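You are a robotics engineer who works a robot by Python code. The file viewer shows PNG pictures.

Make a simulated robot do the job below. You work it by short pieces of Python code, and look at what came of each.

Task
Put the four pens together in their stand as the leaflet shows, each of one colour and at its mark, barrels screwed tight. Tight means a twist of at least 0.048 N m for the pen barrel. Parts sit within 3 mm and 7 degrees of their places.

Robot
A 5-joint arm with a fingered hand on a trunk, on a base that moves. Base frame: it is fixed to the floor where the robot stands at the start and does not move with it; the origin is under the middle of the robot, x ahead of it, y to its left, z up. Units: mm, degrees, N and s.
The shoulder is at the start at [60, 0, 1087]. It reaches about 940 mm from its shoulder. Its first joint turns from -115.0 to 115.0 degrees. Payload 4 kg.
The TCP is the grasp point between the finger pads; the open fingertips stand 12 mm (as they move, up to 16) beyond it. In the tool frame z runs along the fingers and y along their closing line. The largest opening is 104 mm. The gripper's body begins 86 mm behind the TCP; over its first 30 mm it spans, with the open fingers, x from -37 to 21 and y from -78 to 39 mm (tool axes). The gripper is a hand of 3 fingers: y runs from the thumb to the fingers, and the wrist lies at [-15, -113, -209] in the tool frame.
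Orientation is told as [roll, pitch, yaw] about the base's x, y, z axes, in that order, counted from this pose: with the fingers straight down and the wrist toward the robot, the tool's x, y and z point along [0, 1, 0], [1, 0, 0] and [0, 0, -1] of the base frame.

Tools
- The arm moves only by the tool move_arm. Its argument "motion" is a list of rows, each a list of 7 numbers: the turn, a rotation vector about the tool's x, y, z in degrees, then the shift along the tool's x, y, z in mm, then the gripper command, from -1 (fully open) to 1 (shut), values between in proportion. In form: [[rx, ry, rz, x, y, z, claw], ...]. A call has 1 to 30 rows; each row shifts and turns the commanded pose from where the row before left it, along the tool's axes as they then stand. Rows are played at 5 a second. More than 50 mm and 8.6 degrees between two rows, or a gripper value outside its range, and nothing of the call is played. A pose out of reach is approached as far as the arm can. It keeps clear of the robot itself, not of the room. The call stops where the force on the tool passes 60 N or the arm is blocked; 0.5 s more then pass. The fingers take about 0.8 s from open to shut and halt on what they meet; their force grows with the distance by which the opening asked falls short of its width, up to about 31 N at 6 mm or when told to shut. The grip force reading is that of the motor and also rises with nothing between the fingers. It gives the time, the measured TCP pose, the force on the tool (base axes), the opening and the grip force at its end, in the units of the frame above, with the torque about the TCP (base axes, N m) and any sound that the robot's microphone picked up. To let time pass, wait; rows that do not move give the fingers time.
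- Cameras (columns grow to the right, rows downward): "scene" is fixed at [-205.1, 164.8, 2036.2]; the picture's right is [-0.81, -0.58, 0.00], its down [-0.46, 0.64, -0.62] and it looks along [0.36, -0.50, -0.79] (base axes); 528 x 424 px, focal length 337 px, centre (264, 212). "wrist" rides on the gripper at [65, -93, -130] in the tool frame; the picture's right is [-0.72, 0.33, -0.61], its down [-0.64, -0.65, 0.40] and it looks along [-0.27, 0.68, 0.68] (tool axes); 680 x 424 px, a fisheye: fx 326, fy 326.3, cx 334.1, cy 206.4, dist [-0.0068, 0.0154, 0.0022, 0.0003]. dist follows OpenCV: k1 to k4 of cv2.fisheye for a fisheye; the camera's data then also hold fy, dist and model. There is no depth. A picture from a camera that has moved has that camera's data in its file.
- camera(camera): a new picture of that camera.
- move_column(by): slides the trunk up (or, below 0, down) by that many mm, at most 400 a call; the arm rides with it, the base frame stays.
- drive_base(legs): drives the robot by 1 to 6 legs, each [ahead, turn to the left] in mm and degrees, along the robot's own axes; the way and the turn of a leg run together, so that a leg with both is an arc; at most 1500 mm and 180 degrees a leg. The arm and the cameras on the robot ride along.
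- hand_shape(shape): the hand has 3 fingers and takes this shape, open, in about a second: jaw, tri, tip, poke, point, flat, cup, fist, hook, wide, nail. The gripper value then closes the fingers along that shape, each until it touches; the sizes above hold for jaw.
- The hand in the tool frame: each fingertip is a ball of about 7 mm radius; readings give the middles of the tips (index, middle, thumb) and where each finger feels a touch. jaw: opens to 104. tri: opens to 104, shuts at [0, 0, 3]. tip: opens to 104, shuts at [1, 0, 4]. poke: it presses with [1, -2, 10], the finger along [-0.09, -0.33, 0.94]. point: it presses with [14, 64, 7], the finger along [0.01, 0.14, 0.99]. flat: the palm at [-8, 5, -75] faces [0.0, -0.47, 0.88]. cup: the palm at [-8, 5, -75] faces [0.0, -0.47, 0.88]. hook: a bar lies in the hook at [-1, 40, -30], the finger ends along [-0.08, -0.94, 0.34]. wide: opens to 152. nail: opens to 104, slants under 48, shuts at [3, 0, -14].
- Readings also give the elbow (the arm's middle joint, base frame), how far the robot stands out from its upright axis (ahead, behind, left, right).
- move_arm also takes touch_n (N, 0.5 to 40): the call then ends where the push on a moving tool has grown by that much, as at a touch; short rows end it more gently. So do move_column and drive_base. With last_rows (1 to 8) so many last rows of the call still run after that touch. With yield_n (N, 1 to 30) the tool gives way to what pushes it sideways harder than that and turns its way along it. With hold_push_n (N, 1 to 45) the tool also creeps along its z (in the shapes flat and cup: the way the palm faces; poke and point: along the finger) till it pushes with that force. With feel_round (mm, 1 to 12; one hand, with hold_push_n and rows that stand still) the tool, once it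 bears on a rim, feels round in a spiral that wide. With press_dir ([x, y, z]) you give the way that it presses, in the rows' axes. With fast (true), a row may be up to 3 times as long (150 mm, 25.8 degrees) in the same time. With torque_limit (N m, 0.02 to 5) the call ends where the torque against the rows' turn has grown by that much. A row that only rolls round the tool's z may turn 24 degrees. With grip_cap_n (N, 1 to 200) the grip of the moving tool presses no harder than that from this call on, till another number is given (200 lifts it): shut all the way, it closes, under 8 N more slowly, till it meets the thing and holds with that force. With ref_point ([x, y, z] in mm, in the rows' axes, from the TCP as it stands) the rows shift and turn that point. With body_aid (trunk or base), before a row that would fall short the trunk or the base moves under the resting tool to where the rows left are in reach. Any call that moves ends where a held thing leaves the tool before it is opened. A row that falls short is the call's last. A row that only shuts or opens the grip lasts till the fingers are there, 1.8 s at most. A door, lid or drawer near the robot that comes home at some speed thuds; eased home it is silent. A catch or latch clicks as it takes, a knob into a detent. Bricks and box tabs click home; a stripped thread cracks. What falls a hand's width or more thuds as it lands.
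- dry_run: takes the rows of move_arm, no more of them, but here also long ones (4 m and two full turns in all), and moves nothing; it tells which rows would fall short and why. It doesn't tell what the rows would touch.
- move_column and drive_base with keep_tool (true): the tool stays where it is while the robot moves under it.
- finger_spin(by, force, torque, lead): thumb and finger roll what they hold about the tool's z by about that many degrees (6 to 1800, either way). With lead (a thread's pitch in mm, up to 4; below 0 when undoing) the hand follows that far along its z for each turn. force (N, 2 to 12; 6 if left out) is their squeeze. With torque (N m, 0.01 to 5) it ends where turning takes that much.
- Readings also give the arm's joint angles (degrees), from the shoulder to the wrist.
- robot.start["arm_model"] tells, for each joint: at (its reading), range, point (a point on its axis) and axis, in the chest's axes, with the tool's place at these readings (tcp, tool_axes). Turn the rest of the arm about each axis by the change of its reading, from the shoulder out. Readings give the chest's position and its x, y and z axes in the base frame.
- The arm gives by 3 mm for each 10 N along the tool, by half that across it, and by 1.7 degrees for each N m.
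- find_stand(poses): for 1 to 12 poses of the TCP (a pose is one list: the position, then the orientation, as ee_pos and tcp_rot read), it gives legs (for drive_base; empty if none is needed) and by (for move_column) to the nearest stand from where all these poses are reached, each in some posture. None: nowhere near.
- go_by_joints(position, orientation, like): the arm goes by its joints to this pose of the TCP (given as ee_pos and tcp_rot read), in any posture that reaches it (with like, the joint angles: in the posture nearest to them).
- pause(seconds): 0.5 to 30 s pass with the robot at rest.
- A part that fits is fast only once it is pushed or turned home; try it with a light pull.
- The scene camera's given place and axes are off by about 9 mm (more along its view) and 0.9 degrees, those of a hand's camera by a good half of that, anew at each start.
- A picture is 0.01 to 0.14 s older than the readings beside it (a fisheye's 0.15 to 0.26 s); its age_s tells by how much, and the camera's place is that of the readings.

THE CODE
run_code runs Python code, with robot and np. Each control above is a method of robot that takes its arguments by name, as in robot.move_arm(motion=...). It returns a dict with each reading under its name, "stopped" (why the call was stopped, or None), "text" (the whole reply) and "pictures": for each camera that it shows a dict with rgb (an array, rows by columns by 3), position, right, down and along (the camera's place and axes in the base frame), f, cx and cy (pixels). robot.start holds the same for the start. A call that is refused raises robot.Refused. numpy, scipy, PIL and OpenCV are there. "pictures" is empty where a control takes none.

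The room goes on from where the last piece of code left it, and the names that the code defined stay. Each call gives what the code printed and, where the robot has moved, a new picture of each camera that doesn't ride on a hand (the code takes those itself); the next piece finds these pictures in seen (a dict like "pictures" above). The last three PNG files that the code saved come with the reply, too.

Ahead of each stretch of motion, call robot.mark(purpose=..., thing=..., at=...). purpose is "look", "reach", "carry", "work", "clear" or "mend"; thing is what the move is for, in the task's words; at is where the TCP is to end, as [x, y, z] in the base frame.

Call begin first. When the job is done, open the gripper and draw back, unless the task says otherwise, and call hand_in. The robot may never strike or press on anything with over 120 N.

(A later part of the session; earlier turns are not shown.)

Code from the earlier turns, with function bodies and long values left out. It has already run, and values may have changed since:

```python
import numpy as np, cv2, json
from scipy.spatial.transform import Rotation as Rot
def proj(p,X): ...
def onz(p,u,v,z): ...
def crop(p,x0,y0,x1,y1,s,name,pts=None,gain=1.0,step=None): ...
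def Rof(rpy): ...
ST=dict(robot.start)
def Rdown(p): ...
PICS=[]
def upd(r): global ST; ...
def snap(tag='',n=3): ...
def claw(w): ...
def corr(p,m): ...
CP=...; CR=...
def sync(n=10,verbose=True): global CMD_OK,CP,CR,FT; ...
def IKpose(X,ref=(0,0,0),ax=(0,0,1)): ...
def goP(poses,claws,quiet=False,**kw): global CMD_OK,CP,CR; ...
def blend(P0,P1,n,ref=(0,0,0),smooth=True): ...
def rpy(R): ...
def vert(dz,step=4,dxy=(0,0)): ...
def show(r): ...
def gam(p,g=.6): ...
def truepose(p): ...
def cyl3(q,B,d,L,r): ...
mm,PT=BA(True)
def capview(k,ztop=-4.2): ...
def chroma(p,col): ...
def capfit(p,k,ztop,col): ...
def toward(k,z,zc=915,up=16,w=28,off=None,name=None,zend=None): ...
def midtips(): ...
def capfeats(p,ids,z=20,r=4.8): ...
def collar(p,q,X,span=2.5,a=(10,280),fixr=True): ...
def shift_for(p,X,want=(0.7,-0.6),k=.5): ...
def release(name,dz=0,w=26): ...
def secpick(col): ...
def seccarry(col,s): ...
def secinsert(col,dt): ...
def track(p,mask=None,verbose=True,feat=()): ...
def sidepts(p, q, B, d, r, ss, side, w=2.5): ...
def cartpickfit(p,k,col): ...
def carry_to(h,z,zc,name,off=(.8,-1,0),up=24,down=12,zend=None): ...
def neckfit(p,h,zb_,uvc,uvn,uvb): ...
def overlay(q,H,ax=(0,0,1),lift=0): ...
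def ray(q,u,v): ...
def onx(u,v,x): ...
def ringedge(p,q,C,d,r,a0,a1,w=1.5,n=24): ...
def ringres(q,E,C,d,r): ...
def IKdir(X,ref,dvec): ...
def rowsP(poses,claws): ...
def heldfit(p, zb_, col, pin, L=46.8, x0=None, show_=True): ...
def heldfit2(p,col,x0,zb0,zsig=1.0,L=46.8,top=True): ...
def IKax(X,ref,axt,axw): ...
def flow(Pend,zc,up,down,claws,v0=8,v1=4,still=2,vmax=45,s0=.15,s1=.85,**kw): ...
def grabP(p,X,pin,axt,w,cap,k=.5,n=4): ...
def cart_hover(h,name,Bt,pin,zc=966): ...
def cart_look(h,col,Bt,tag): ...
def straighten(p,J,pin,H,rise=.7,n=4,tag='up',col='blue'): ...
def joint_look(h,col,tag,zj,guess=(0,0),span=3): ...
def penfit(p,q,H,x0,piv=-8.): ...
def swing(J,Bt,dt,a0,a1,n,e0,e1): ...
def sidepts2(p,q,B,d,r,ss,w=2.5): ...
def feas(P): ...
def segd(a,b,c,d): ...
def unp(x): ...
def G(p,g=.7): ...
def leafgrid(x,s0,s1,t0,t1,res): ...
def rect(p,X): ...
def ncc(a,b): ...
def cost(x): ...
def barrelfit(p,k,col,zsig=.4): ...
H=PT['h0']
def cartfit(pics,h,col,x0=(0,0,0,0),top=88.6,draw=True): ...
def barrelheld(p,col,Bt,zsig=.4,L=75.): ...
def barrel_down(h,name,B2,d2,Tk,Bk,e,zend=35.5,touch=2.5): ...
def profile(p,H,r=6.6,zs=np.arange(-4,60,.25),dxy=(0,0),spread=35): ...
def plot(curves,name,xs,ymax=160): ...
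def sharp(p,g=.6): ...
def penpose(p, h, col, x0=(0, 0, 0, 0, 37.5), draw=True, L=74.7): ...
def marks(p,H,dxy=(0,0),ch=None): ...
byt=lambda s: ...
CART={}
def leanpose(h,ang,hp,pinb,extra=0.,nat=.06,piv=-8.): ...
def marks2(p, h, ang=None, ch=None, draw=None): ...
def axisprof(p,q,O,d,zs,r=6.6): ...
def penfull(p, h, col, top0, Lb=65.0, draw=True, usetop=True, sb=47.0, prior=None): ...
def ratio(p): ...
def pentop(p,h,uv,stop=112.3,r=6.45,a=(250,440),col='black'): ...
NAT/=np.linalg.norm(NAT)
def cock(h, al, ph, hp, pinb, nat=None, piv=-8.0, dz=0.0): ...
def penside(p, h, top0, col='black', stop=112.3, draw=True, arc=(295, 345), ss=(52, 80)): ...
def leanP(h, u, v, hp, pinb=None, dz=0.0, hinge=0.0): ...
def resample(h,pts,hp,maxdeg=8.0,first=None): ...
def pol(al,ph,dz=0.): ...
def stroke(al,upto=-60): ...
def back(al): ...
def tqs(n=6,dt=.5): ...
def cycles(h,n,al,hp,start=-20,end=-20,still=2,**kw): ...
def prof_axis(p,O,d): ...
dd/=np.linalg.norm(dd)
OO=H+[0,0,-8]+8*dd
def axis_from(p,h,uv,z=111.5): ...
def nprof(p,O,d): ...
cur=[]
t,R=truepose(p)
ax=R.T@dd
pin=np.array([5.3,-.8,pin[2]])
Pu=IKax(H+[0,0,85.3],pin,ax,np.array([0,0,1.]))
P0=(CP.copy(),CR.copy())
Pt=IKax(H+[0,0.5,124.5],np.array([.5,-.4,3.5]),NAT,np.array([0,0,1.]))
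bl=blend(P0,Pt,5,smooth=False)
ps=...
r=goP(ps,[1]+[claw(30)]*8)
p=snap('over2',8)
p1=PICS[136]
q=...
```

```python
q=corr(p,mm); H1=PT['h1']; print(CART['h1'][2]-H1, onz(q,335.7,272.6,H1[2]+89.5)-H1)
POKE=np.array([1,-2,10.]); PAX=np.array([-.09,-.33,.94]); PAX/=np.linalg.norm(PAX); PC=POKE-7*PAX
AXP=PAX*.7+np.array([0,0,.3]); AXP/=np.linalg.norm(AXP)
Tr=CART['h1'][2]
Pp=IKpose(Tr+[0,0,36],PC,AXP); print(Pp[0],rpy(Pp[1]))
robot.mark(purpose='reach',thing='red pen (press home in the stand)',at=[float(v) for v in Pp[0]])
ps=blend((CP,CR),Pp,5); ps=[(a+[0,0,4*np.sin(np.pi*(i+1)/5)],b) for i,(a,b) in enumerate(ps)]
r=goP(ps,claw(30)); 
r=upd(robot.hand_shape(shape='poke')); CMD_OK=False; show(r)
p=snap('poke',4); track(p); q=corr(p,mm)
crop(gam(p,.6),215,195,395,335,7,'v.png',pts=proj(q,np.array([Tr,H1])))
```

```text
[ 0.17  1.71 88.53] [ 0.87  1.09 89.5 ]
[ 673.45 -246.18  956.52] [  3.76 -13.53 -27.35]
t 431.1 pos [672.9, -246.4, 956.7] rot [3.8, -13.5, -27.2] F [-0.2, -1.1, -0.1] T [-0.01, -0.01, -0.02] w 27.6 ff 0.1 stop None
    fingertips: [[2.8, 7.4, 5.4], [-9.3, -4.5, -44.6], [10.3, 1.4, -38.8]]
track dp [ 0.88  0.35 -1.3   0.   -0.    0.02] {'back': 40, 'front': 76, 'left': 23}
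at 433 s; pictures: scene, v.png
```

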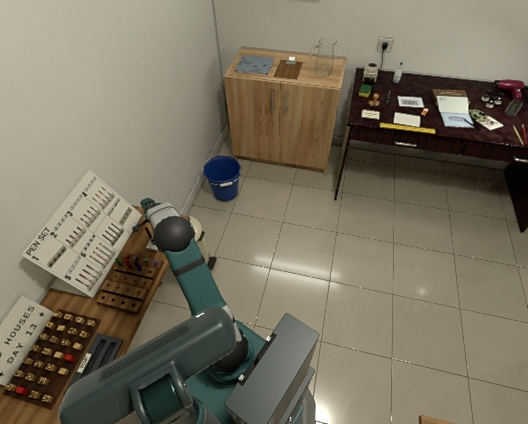

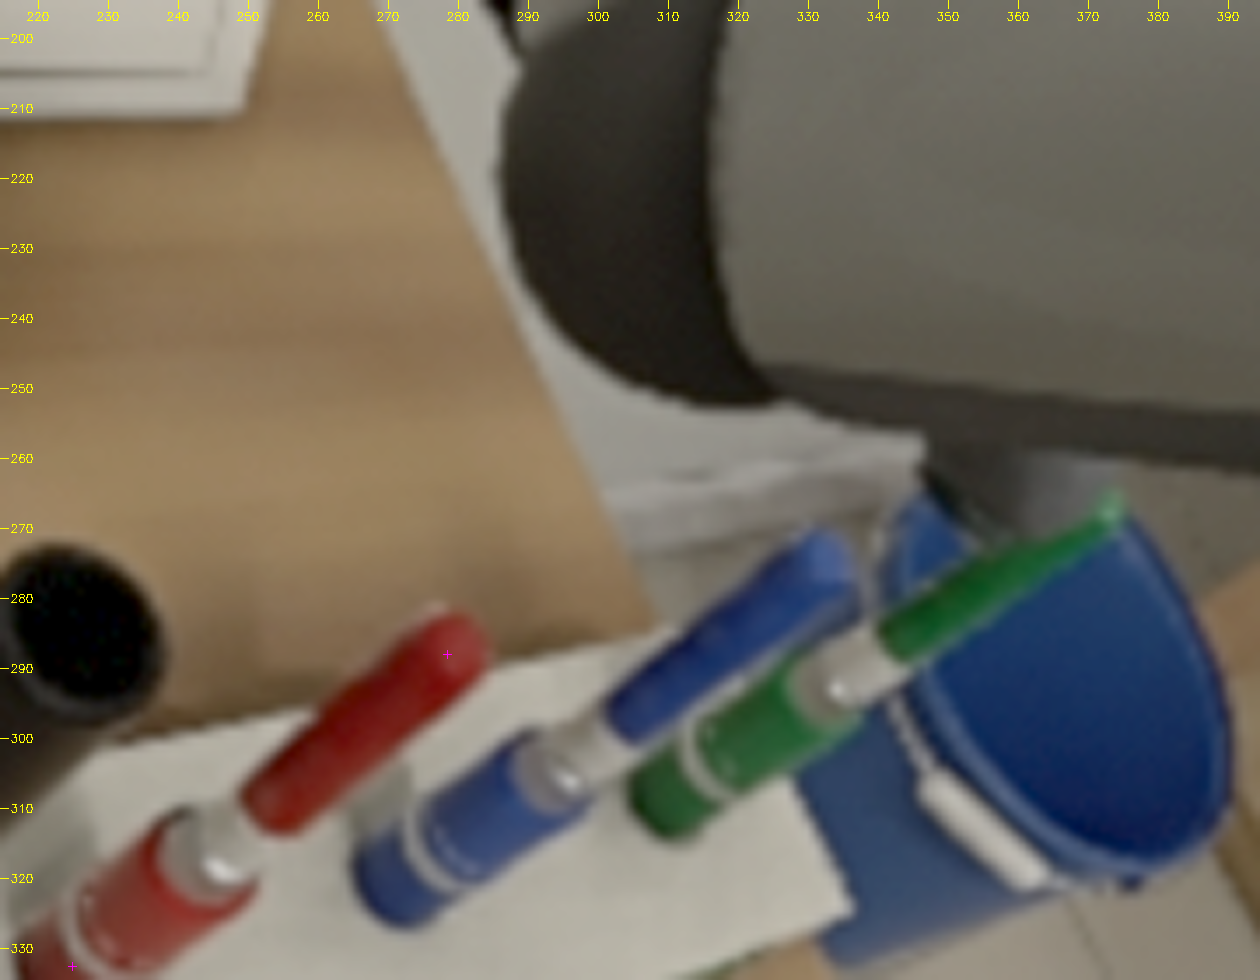

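```python
sync()
Tr=H1+[0.4,1.5,89.0]
Pp=IKpose(Tr+[0,0,16],PC,AXP)
r=goP(blend((CP,CR),Pp,3)+[Pp]*2,1); show(r)
p=snap('poke2',4); track(p); t,R=truepose(p); ft=np.array(ST['fingertips'],float); print('ball-top',t+R@ft[0]-Tr,'cmd-true',CP-t)
q=corr(p,mm); crop(gam(p,.6),215,195,395,335,7,'v.png',pts=proj(q,np.array([Tr,H1,t+R@ft[0]])))
```

```text
cmd [ 673.98 -246.41  956.48] [  3.78 -13.47 -27.41] tips [  1.77   7.     4.94  -9.14  -4.05 -45.    10.04   1.14 -39.  ] rms 0.24
t 434.0 pos [673.8, -247.2, 937.8] rot [3.7, -13.5, -27.2] F [0.9, 0.1, 0.6] T [0.02, 0.03, 0.01] w 0.0 ff 0.1 stop None
    mean force: [-0.03, -0.05, -0.15] | fingertips: [[1.6, 0.4, 3.2], [-8.6, -4.3, -46.6], [6.0, -3.4, -41.8]]
track dp [ 0.4   0.22 -0.46  0.01  0.   -0.03] {'back': 40, 'front': 73, 'left': 23}
ball-top [ 0.83  0.06 16.27] cmd-true [-0.82 -0.12 -0.04]
at 434 s; pictures: scene, v.png
```

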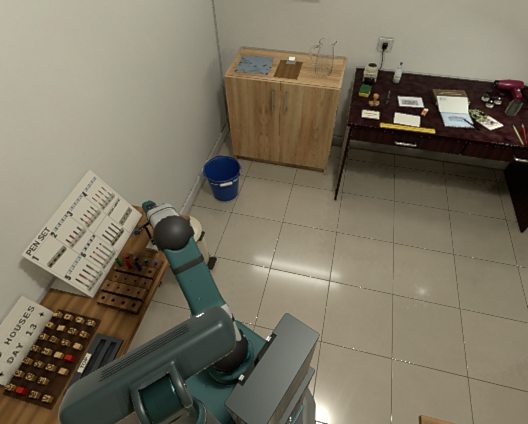

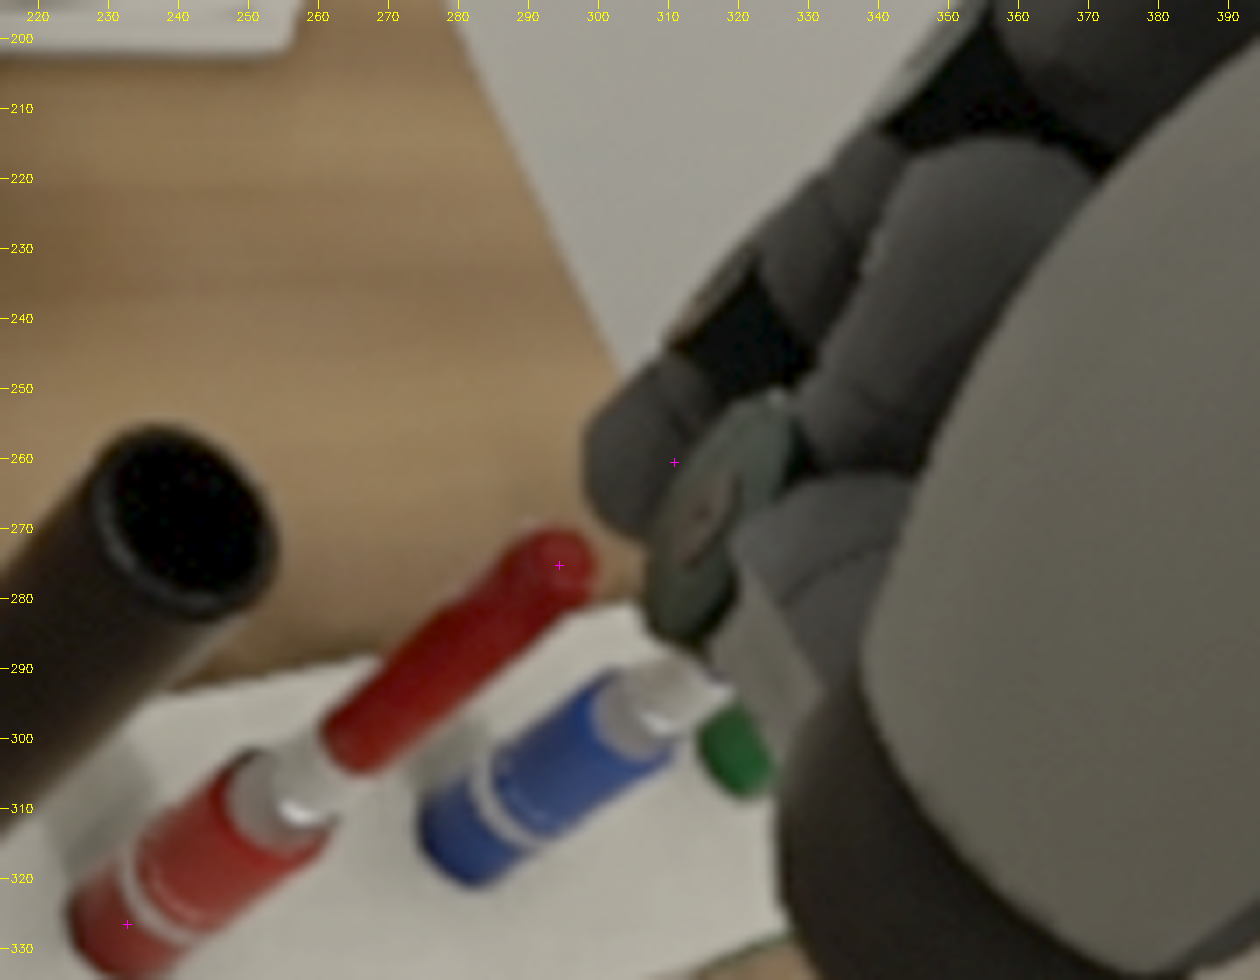

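```python
robot.mark(purpose='work',thing='red pen (press home in the stand)',at=[float(CP[0]),float(CP[1]),float(CP[2]-20)])
ps=vert(-15,2.5,dxy=(-.4,0)); r=goP(ps+[ps[-1]]*2,1,grip_cap_n=25); show(r)
p=snap('poke3',3); t,R=truepose(p); ft=np.array(ST['fingertips'],float); print('ball-top',t+R@ft[0]-Tr)
q=corr(p,mm); crop(gam(p,.6),215,195,395,335,7,'v.png',pts=proj(q,np.array([Tr,H1,t+R@ft[0]])))
```

```text
t 435.8 pos [674.5, -245.6, 927.3] rot [3.8, -14.1, -27.4] F [0.6, -0.6, 9.4] T [-0.01, -0.06, 0.0] w 0.0 ff 0.1 stop None
    mean force: [0.96, -0.35, 8.59] | fingertips: [[1.9, 1.9, 3.6], [-8.6, -4.3, -46.6], [6.2, -4.5, -41.0]] | touch: [[0.9, 4.3, 11.0], -, -]
ball-top [ 1.66 -0.47  6.77]
at 436 s; pictures: scene, v.png
```

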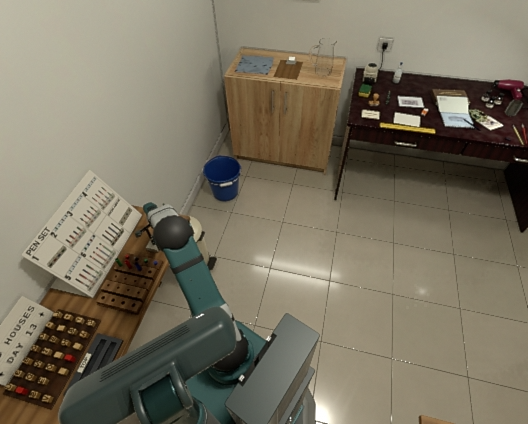

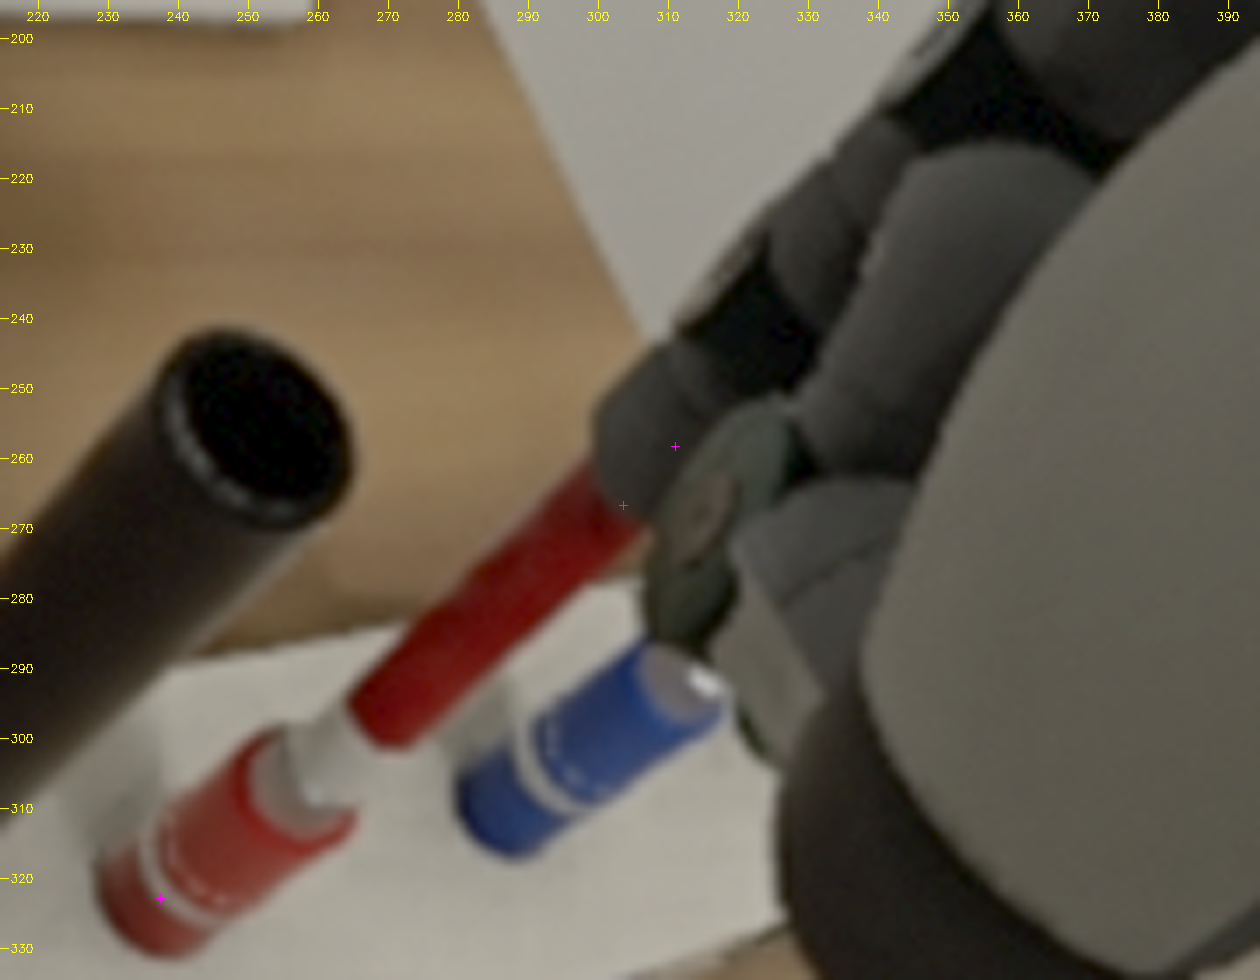

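```python
ey=Rdown(H1)[:,1]
for k in range(3):
    ps=vert(-4.2,2.1,dxy=tuple(-.9*ey[:2])); r=goP(ps+[ps[-1]]*2,1,quiet=True); show(r)
    ft=np.array(ST['fingertips'],float); b=np.array(r['ee_pos'])+Rof(r['tcp_rot'])@ft[0]-Tr; print('   ball-top',b)
    if r.get('heard') or r['stopped'] or np.hypot(*b[:2])>3.5 or r['mean force'][2]>26: break
p=snap('poke4',3); t,R=truepose(p)
q=corr(p,mm); crop(gam(p,.6),215,195,395,335,7,'v.png',pts=proj(q,np.array([Tr,H1,t+R@ft[0]])))
```

```text
mean force: [0.9, -0.22, 14.16] | fingertips: [[3.2, -2.3, 1.6], [-8.6, -4.3, -46.6], [6.2, -4.5, -41.0]] | touch: [[0.8, 0.9, 8.8], -, -]
   ball-top [-2.55  2.74  6.54]
at 437 s; pictures: scene, v.png
```

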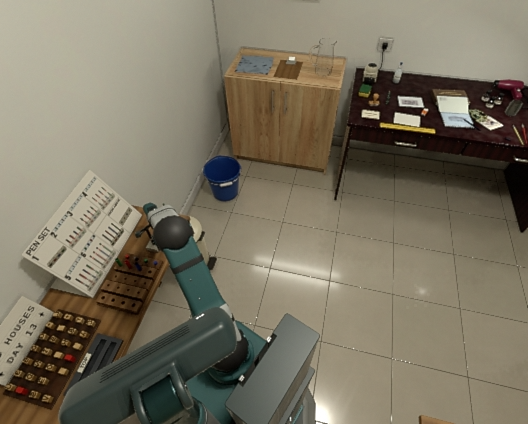

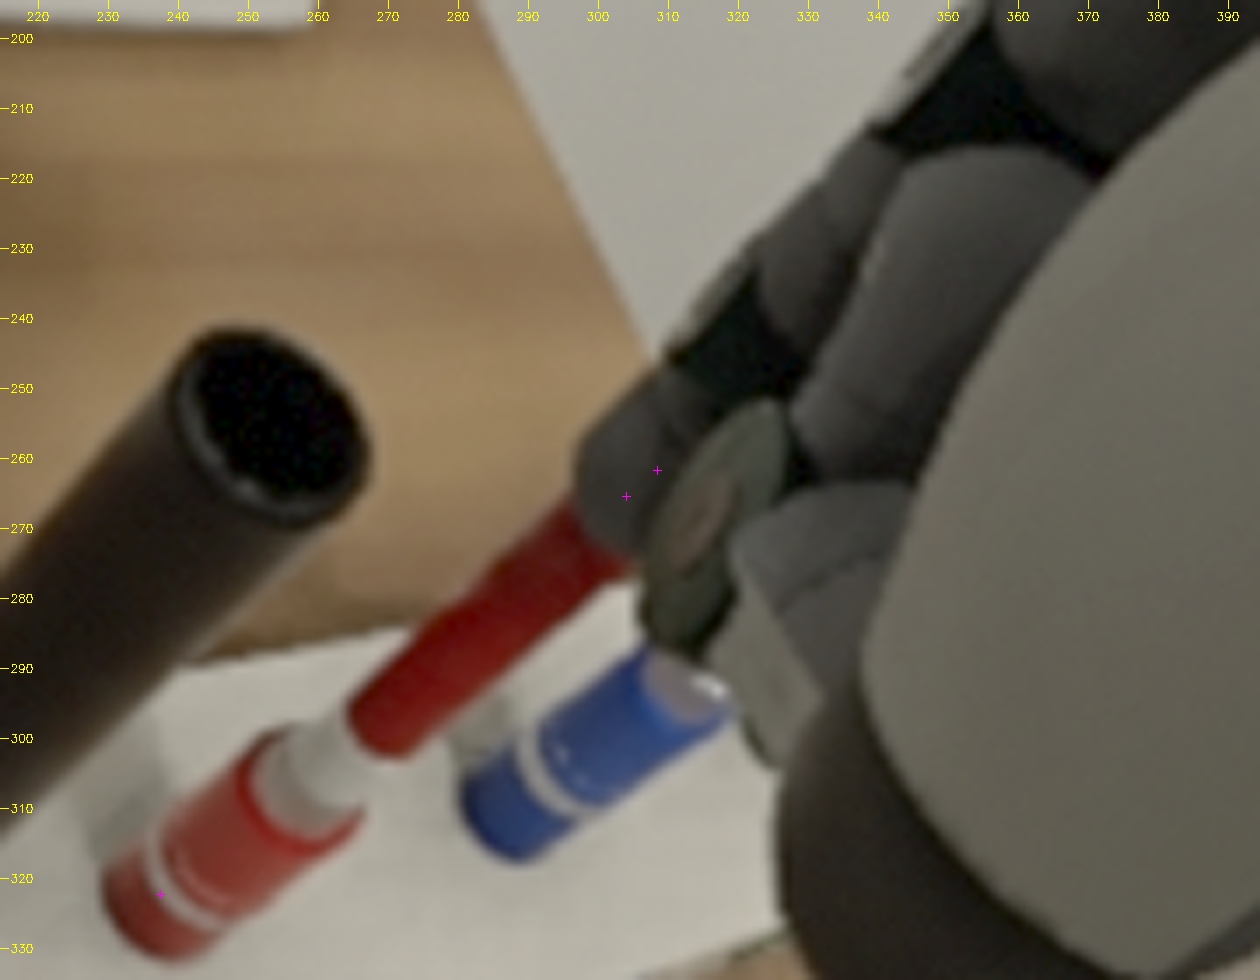

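```python
bt=ft[0].copy(); Xc=CP+CR@bt
P2=IKpose(Xc+[2.2,-2.6,-1.5],bt,PAX); print(P2[0],rpy(P2[1]))
r=goP(blend((CP,CR),P2,4,ref=bt)+[P2]*2,1); show(r)
ft=np.array(ST['fingertips'],float); b=np.array(r['ee_pos'])+Rof(r['tcp_rot'])@ft[0]-Tr; print('   ball-top',b)
for k in range(3):
    if r.get('heard') or r['stopped'] or np.hypot(*b[:2])>4 or r['mean force'][2]>26: break
    ps=vert(-3,1.5,dxy=tuple(-.4*b[:2])); r=goP(ps+[ps[-1]]*2,1,quiet=True); show(r)
    ft=np.array(ST['fingertips'],float); b=np.array(r['ee_pos'])+Rof(r['tcp_rot'])@ft[0]-Tr; print('   ball-top',b)
p=snap('poke5',3); t,R=truepose(p)
q=corr(p,mm); crop(gam(p,.6),215,195,395,335,7,'v.png',pts=proj(q,np.array([Tr,H1,t+R@ft[0]])))
```

```text
[ 674.38 -248.6   916.38] [  5.47 -19.26 -28.94]
t 438.5 pos [674.5, -249.5, 925.8] rot [5.5, -20.0, -28.9] F [0.7, -1.4, 15.5] T [-0.01, -0.06, 0.0] w 0.0 ff 0.0 stop None
    mean force: [0.51, -0.43, 14.32] | fingertips: [[1.7, -0.3, 3.7], [-8.6, -4.3, -46.6], [6.2, -4.5, -41.0]] | touch: [[1.3, 1.7, 10.2], -, -]
   ball-top [ 0.81 -2.91  4.54]
    mean force: [0.0, 0.46, 17.7] | fingertips: [[3.1, -2.7, 2.0], [-8.6, -4.3, -46.6], [6.2, -4.5, -41.0]] | touch: [[1.5, -3.9, 6.6], -, -]
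   ball-top [-1.02  1.17  4.55]
    mean force: [-0.29, 0.5, 21.77] | fingertips: [[2.4, 1.8, 3.5], [-8.6, -4.3, -46.6], [6.2, -4.5, -41.0]] | touch: [[1.7, 1.0, 6.8], -, -]
   ball-top [ 3.6  -0.72  4.63]
    mean force: [0.11, 0.35, 26.69] | fingertips: [[3.7, -2.2, 1.9], [-8.6, -4.3, -46.6], [6.2, -4.5, -41.0]] | touch: [[2.1, -3.5, 5.1], -, -]
   ball-top [-0.85  1.38  4.77]
at 442 s; pictures: scene, v.png
```

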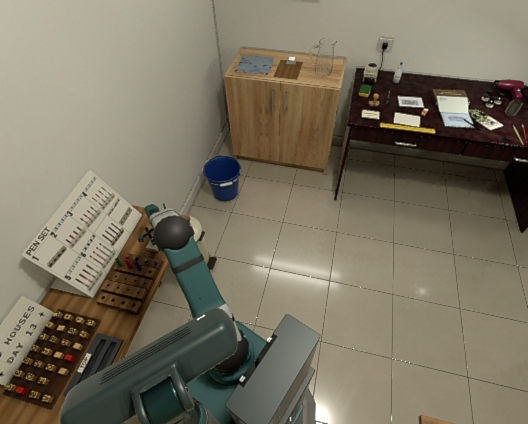

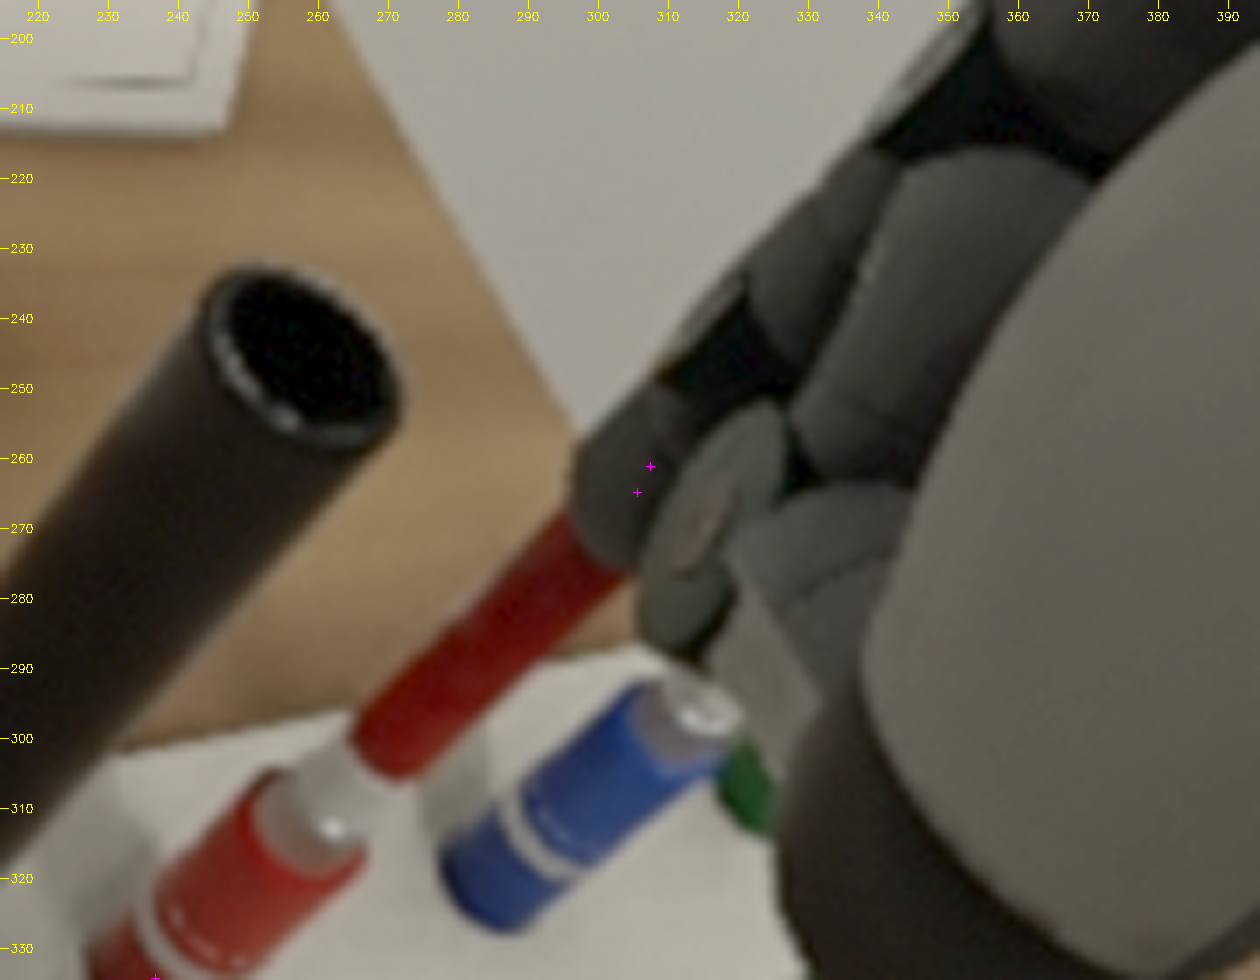

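```python
ex=np.cross([0,0,1.],ey)
ps=vert(-0+10,2.5); ps=[(a-ex*3.5*(i+1)/4,b) for i,(a,b) in enumerate(ps)]
r=goP(ps+[ps[-1]]*3,1,quiet=True); show(r)
ft=np.array(ST['fingertips'],float); b=np.array(r['ee_pos'])+Rof(r['tcp_rot'])@ft[0]-Tr; print('   ball-top',b)
p=snap('poke6',3); t,R=truepose(p)
q=corr(p,mm); crop(gam(p,.6),215,195,395,335,7,'v.png',pts=proj(q,np.array([Tr,H1,t+R@ft[0]])))
```

```text
mean force: [0.11, -0.2, 10.98] | fingertips: [[2.0, -0.8, 2.7], [-8.6, -4.3, -46.6], [6.2, -4.5, -41.0]] | touch: [[1.7, -1.9, 6.7], -, -]
   ball-top [-0.91 -4.14  4.93]
at 443 s; pictures: scene, v.png
```

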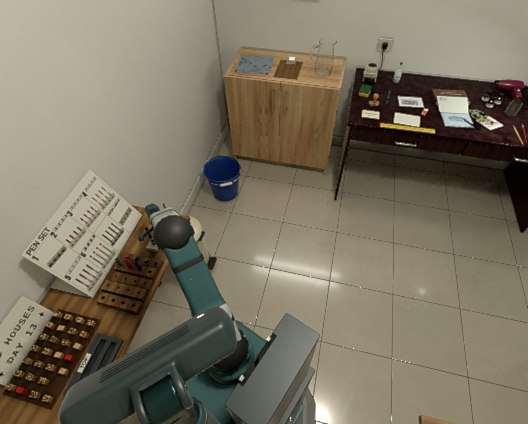

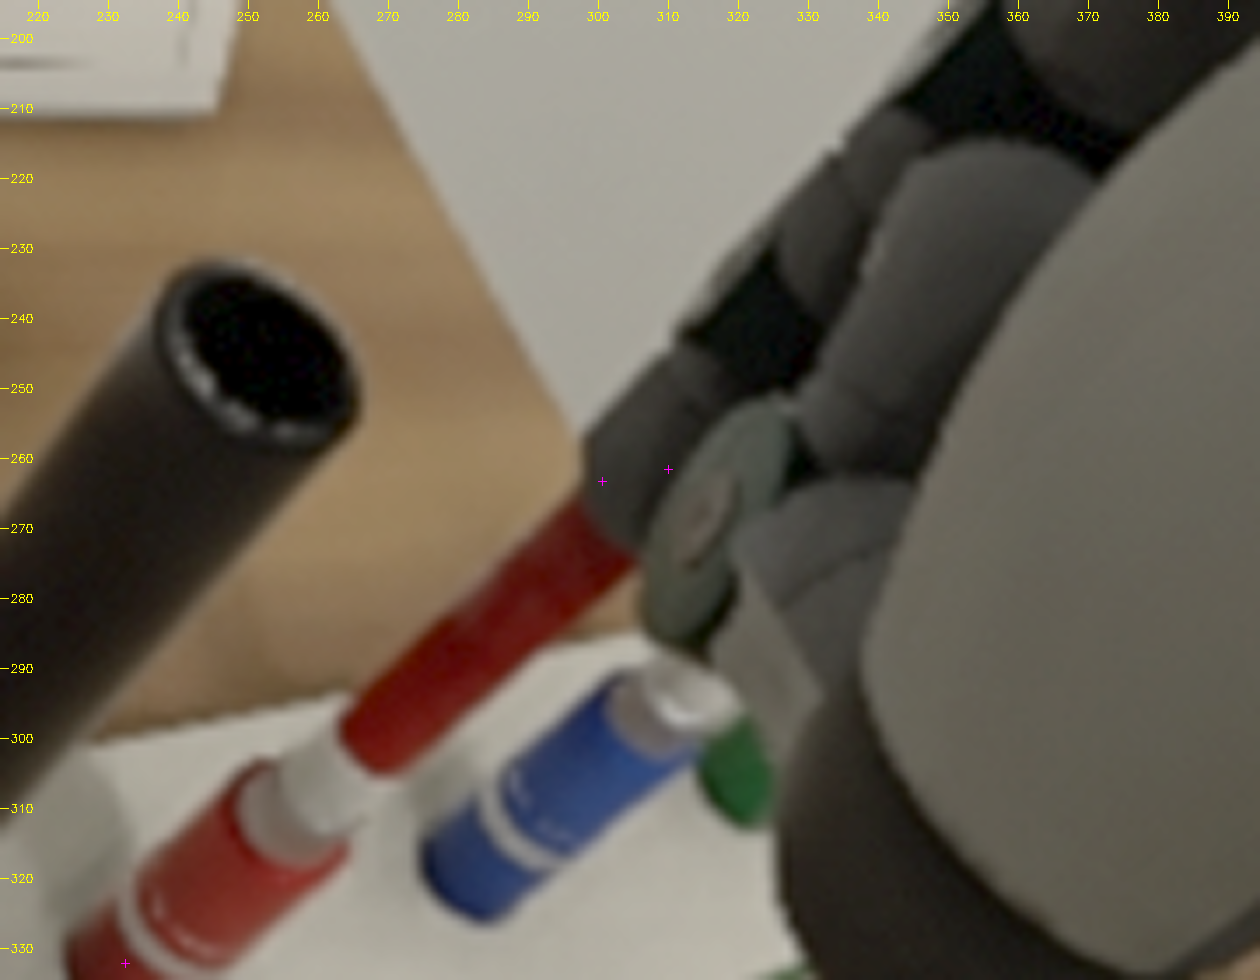

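```python
robot.mark(purpose='clear',thing='red pen',at=[float(CP[0]),float(CP[1]),962.])
P0=(CP.copy(),CR.copy()); Pm=IKax(H1+[-3,8,133],np.array([.5,-.4,3.5]),NAT,np.array([0,0,1.]))
ps=[(P0[0]+ex*a+[0,0,z],P0[1]) for a,z in ((1.5,2),(2.8,5),(2.8,9),(2.8,15))]
ps+=blend(ps[-1],Pm,4,smooth=False)
r=goP(ps,1)
r=upd(robot.hand_shape(shape='tri')); CMD_OK=False; show(r); sync()
Pt=IKax(H+[0,0,126],np.array([0,-.4,3.5]),NAT,np.array([0,0,1.]))
robot.mark(purpose='reach',thing='black pen barrel',at=[float(v) for v in Pt[0]])
r=goP(blend((CP,CR),Pt,4)+[Pt]*2,claw(22)); show(r)
p=snap('tri',6); track(p); q=corr(p,mm)
crop(gam(p,.6),215,195,395,335,7,'v.png',pts=proj(q,np.array([Tr,H1,H+[0,0,112]])))
```

```text
t 445.3 pos [672.7, -239.2, 965.8] rot [0.0, -3.3, -22.6] F [-0.7, -0.3, -0.1] T [0.0, 0.01, 0.0] w 0.0 ff 0.0 stop None
    fingertips: [[7.2, 56.0, 3.4], [-8.8, 52.1, 4.2], [0.1, -57.0, 1.2]]
cmd [ 671.99 -238.82  965.66] [ -0.02  -3.44 -22.73] tips [  7.9   56.04   4.16  -8.94  54.06   4.1    0.03 -58.04   2.03] rms 0.27
t 447.9 pos [658.3, -201.2, 958.2] rot [-0.1, -3.6, -20.0] F [0.7, 0.3, -0.8] T [0.0, 0.01, 0.0] w 23.5 ff 0.0 stop None
    mean force: [-0.3, 0.04, 0.04] | fingertips: [[8.0, 13.8, 3.7], [-8.7, 15.0, 2.1], [1.4, -12.2, 1.0]]
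track dp [ 0.34 -0.12 -0.72 -0.   -0.    0.01] {'back': 32, 'front': 48, 'left': 23}
at 448 s; pictures: scene, v.png
```

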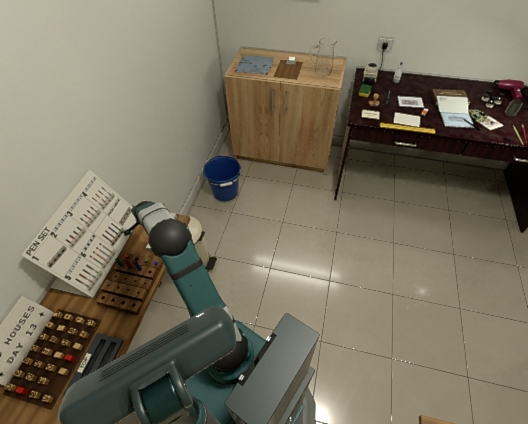

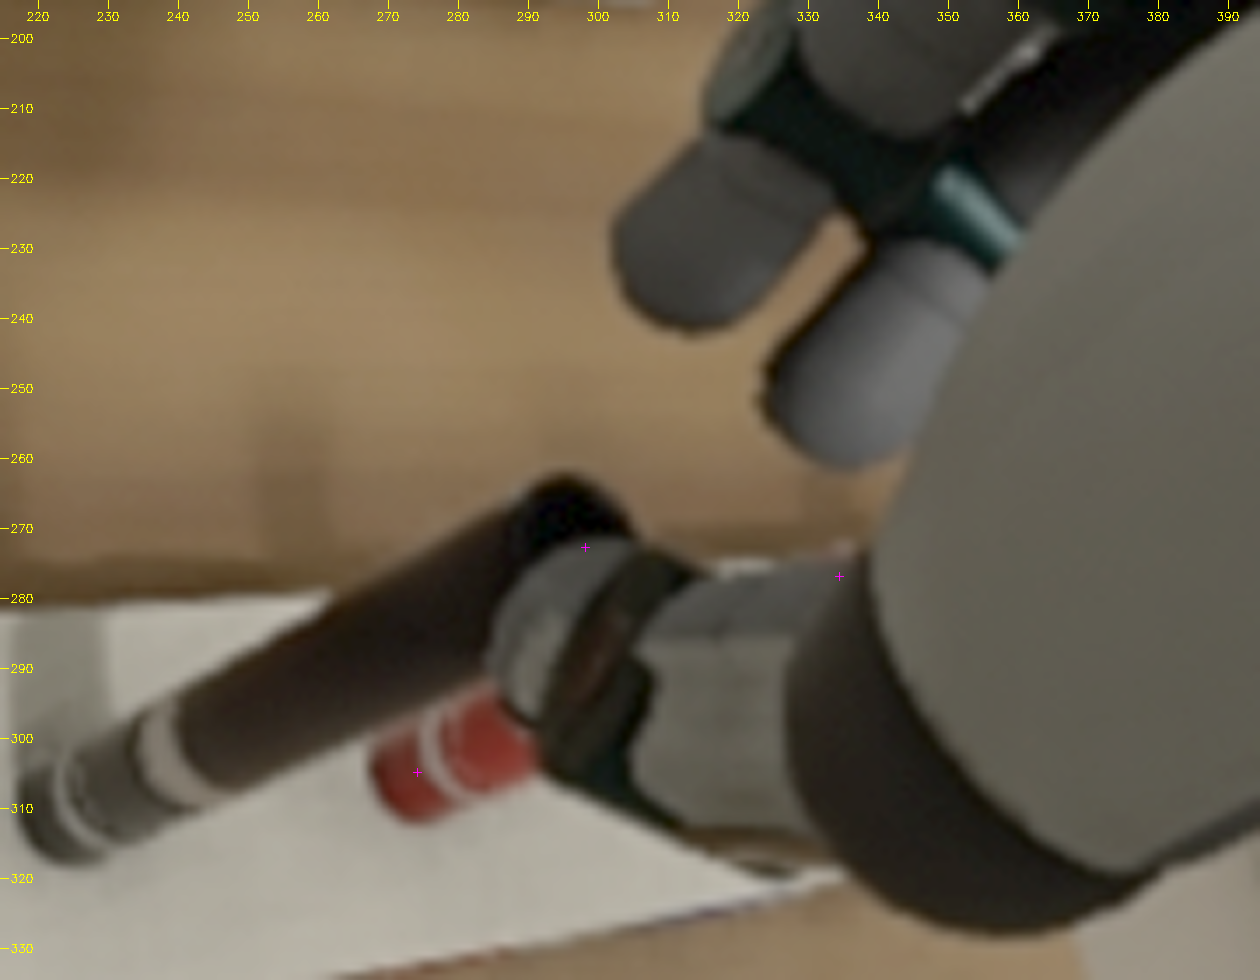

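```python
t,R=truepose(p); ft=np.array(ST['fingertips'],float); print(ft, ST['gripper_width'])
print(R.T@(H+[0,0,112.3]-t))
crop(gam(p,.6),215,195,395,335,7,'v.png',pts=proj(q,t+ft@R.T))
```

```text
[[  8.   13.8   3.7]
 [ -8.7  15.    2.1]
 [  1.4 -12.2   1. ]] 23.5
[-0.08 -2.84 15.78]
at 448 s; pictures: v.png
```

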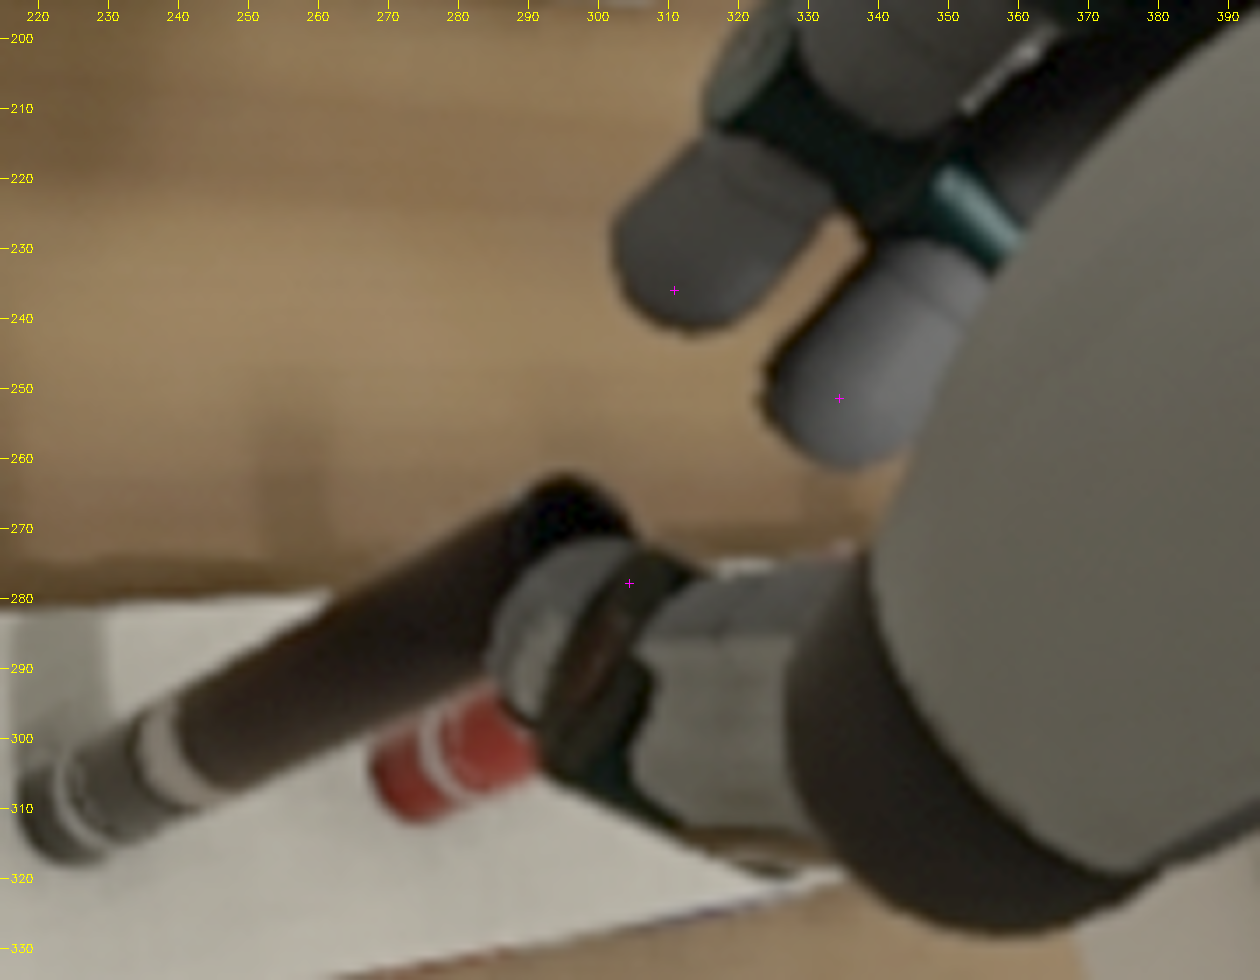

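```python
PINT=np.array([0,1.5,3.2])
Pg=IKax(H+[-.5,.3,87],PINT,NAT,np.array([0,0,1.])); Pa=(Pg[0]+[0,0,36],Pg[1])
robot.mark(purpose='reach',thing='black pen barrel',at=[float(v) for v in Pg[0]])
ps=[Pa]+[(Pg[0]+[0,0,z],Pg[1]) for z in (30,20,10,3,0,0,0)]
r=goP(ps,claw(30)); show(r)
p=snap('tri2',4); O3,d3=penside(p,'h0',(0,0)); print('cmd-true',CP-truepose(p)[0])
```

```text
t 449.6 pos [655.4, -200.0, 917.7] rot [0.1, -3.5, -20.1] F [-0.6, -0.6, -0.2] T [-0.01, 0.02, 0.0] w 29.6 ff 0.2 stop None
    mean force: [-0.09, -0.07, 0.04] | fingertips: [[9.5, 22.1, 3.5], [-9.2, 21.4, 3.5], [0.0, -23.0, 2.9]]
top [-0.98  1.74] lean 0.9 s 85.6 in tool [0.59 1.16 3.4 ] [ 0.01  0.05 -1.  ]
cmd-true [ 0.16 -0.38  1.17]
at 450 s; pictures: scene, v.png
```

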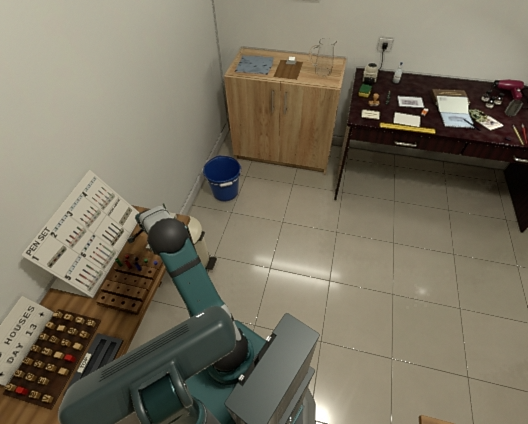

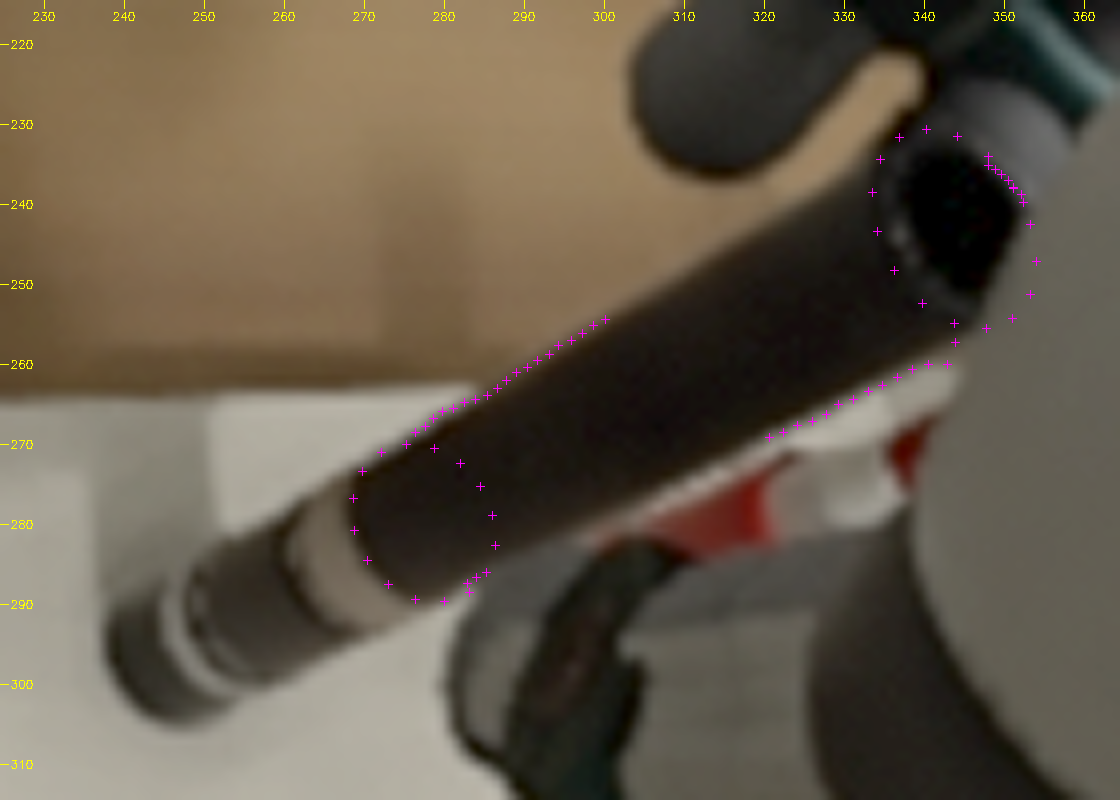

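```python
print(nprof(p,O3,d3)[0])
r=goP([(CP,CR)]*2,1,grip_cap_n=10); show(r)
p=snap('tri3',6); q=corr(p,mm)
crop(gam(p,.6),225,215,365,315,8,'v.png',pts=cyl3(q,O3+47*d3,d3,65,6.55))
```

```text
tri2 13.122421853244305 46.21958925947547 33.097167406231165
95.08765411376953
t 451.3 pos [655.4, -199.9, 917.8] rot [0.0, -3.6, -20.0] F [0.0, 0.1, -1.1] T [-0.01, -0.02, -0.03] w 2.3 ff 10.3 stop None
    mean force: [-0.19, 0.03, 0.25] | fingertips: [[9.0, 5.0, 3.9], [-7.6, 9.5, 4.4], [-0.5, -11.3, 2.9]] | touch: [[4.3, 1.8, 3.9], [-6.5, 5.7, 3.3], [-1.3, -6.0, 3.3]]
at 451 s; pictures: scene, v.png
```

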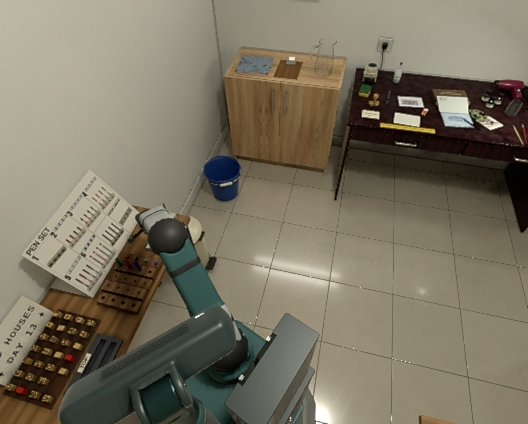

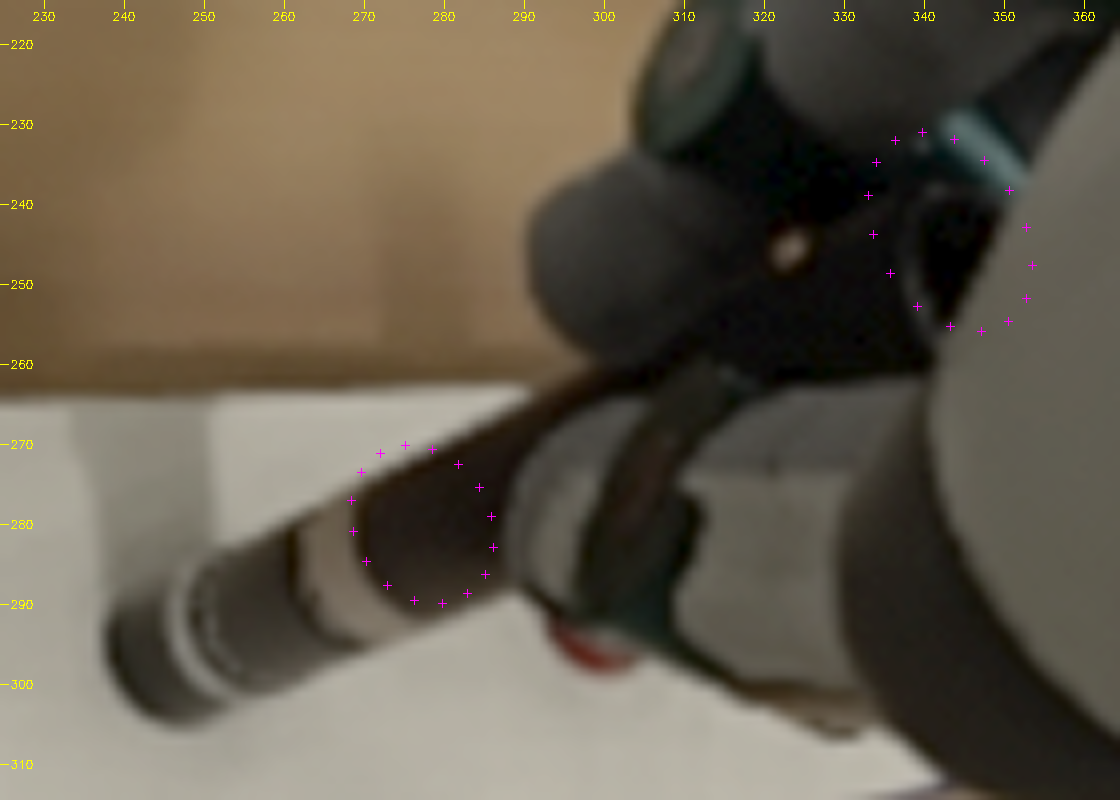

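```python
PINC=np.array([-1.7,-.3,3.5])
def leanP(h,u,v,hp,pinb=None,dz=0.,hinge=0.):
    al=np.hypot(u,v); ph=np.degrees(np.arctan2(u,v))
    nat=Rot.from_rotvec([0,hinge,0],degrees=True).as_matrix()@NAT
    return cock(h,al,ph,hp,PINC if pinb is None else pinb,nat,dz=dz)
HP=np.linalg.norm(CP+CR@PINC-(H+[0,0,-8]))-8-.6; print(HP)
al=13
ps=resample('h0',[[0,0,.6]]+stroke(al,-10),HP)
robot.mark(purpose='work',thing='black pen barrel (screw tight)',at=[float(v) for v in ps[-1][0]])
r=goP(ps+[ps[-1]]*3,1); show(r)
r=tqs(4)
p=snap('k1',6); crop(gam(p,.6),225,215,365,315,8,'v.png')
dd=CR@NAT
for k in range(2):
    P=(CP+dd*2.0,CR); r=goP([P]*4,1,quiet=True); print(r['ee_pos'],r['mean force'],'axial %.2f'%(np.array(r['mean force'])@dd),r['torque'])
p=snap('k2',6); crop(gam(p,.6),225,215,365,315,8,'w.png')
```

```text
86.03528046928261
t 453.5 pos [675.1, -210.1, 917.0] rot [1.4, 9.4, -22.8] F [-0.7, 2.5, 2.4] T [0.03, 0.02, 0.02] w 2.3 ff 10.7 stop None
    mean force: [-0.88, 2.05, 2.73] | fingertips: [[8.5, 3.7, 3.7], [-7.6, 9.5, 4.4], [0.6, -11.7, 2.4]] | touch: [[4.0, 1.4, 4.8], [-6.4, 5.2, 3.7], [-2.3, -7.0, 3.4]]
T [0.   0.01 0.  ] sd [0.02 0.01 0.02] axial -0.001 F [-1.2   2.15  2.2 ]
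[676.1, -210.1, 917.3] [-1.63, 1.96, 0.24] axial -0.30 [0.03, 0.01, -0.01]
[676.8, -209.0, 919.3] [-1.75, 2.17, -0.71] axial -1.28 [0.02, 0.03, -0.02]
at 458 s; pictures: scene, v.png, w.png
```

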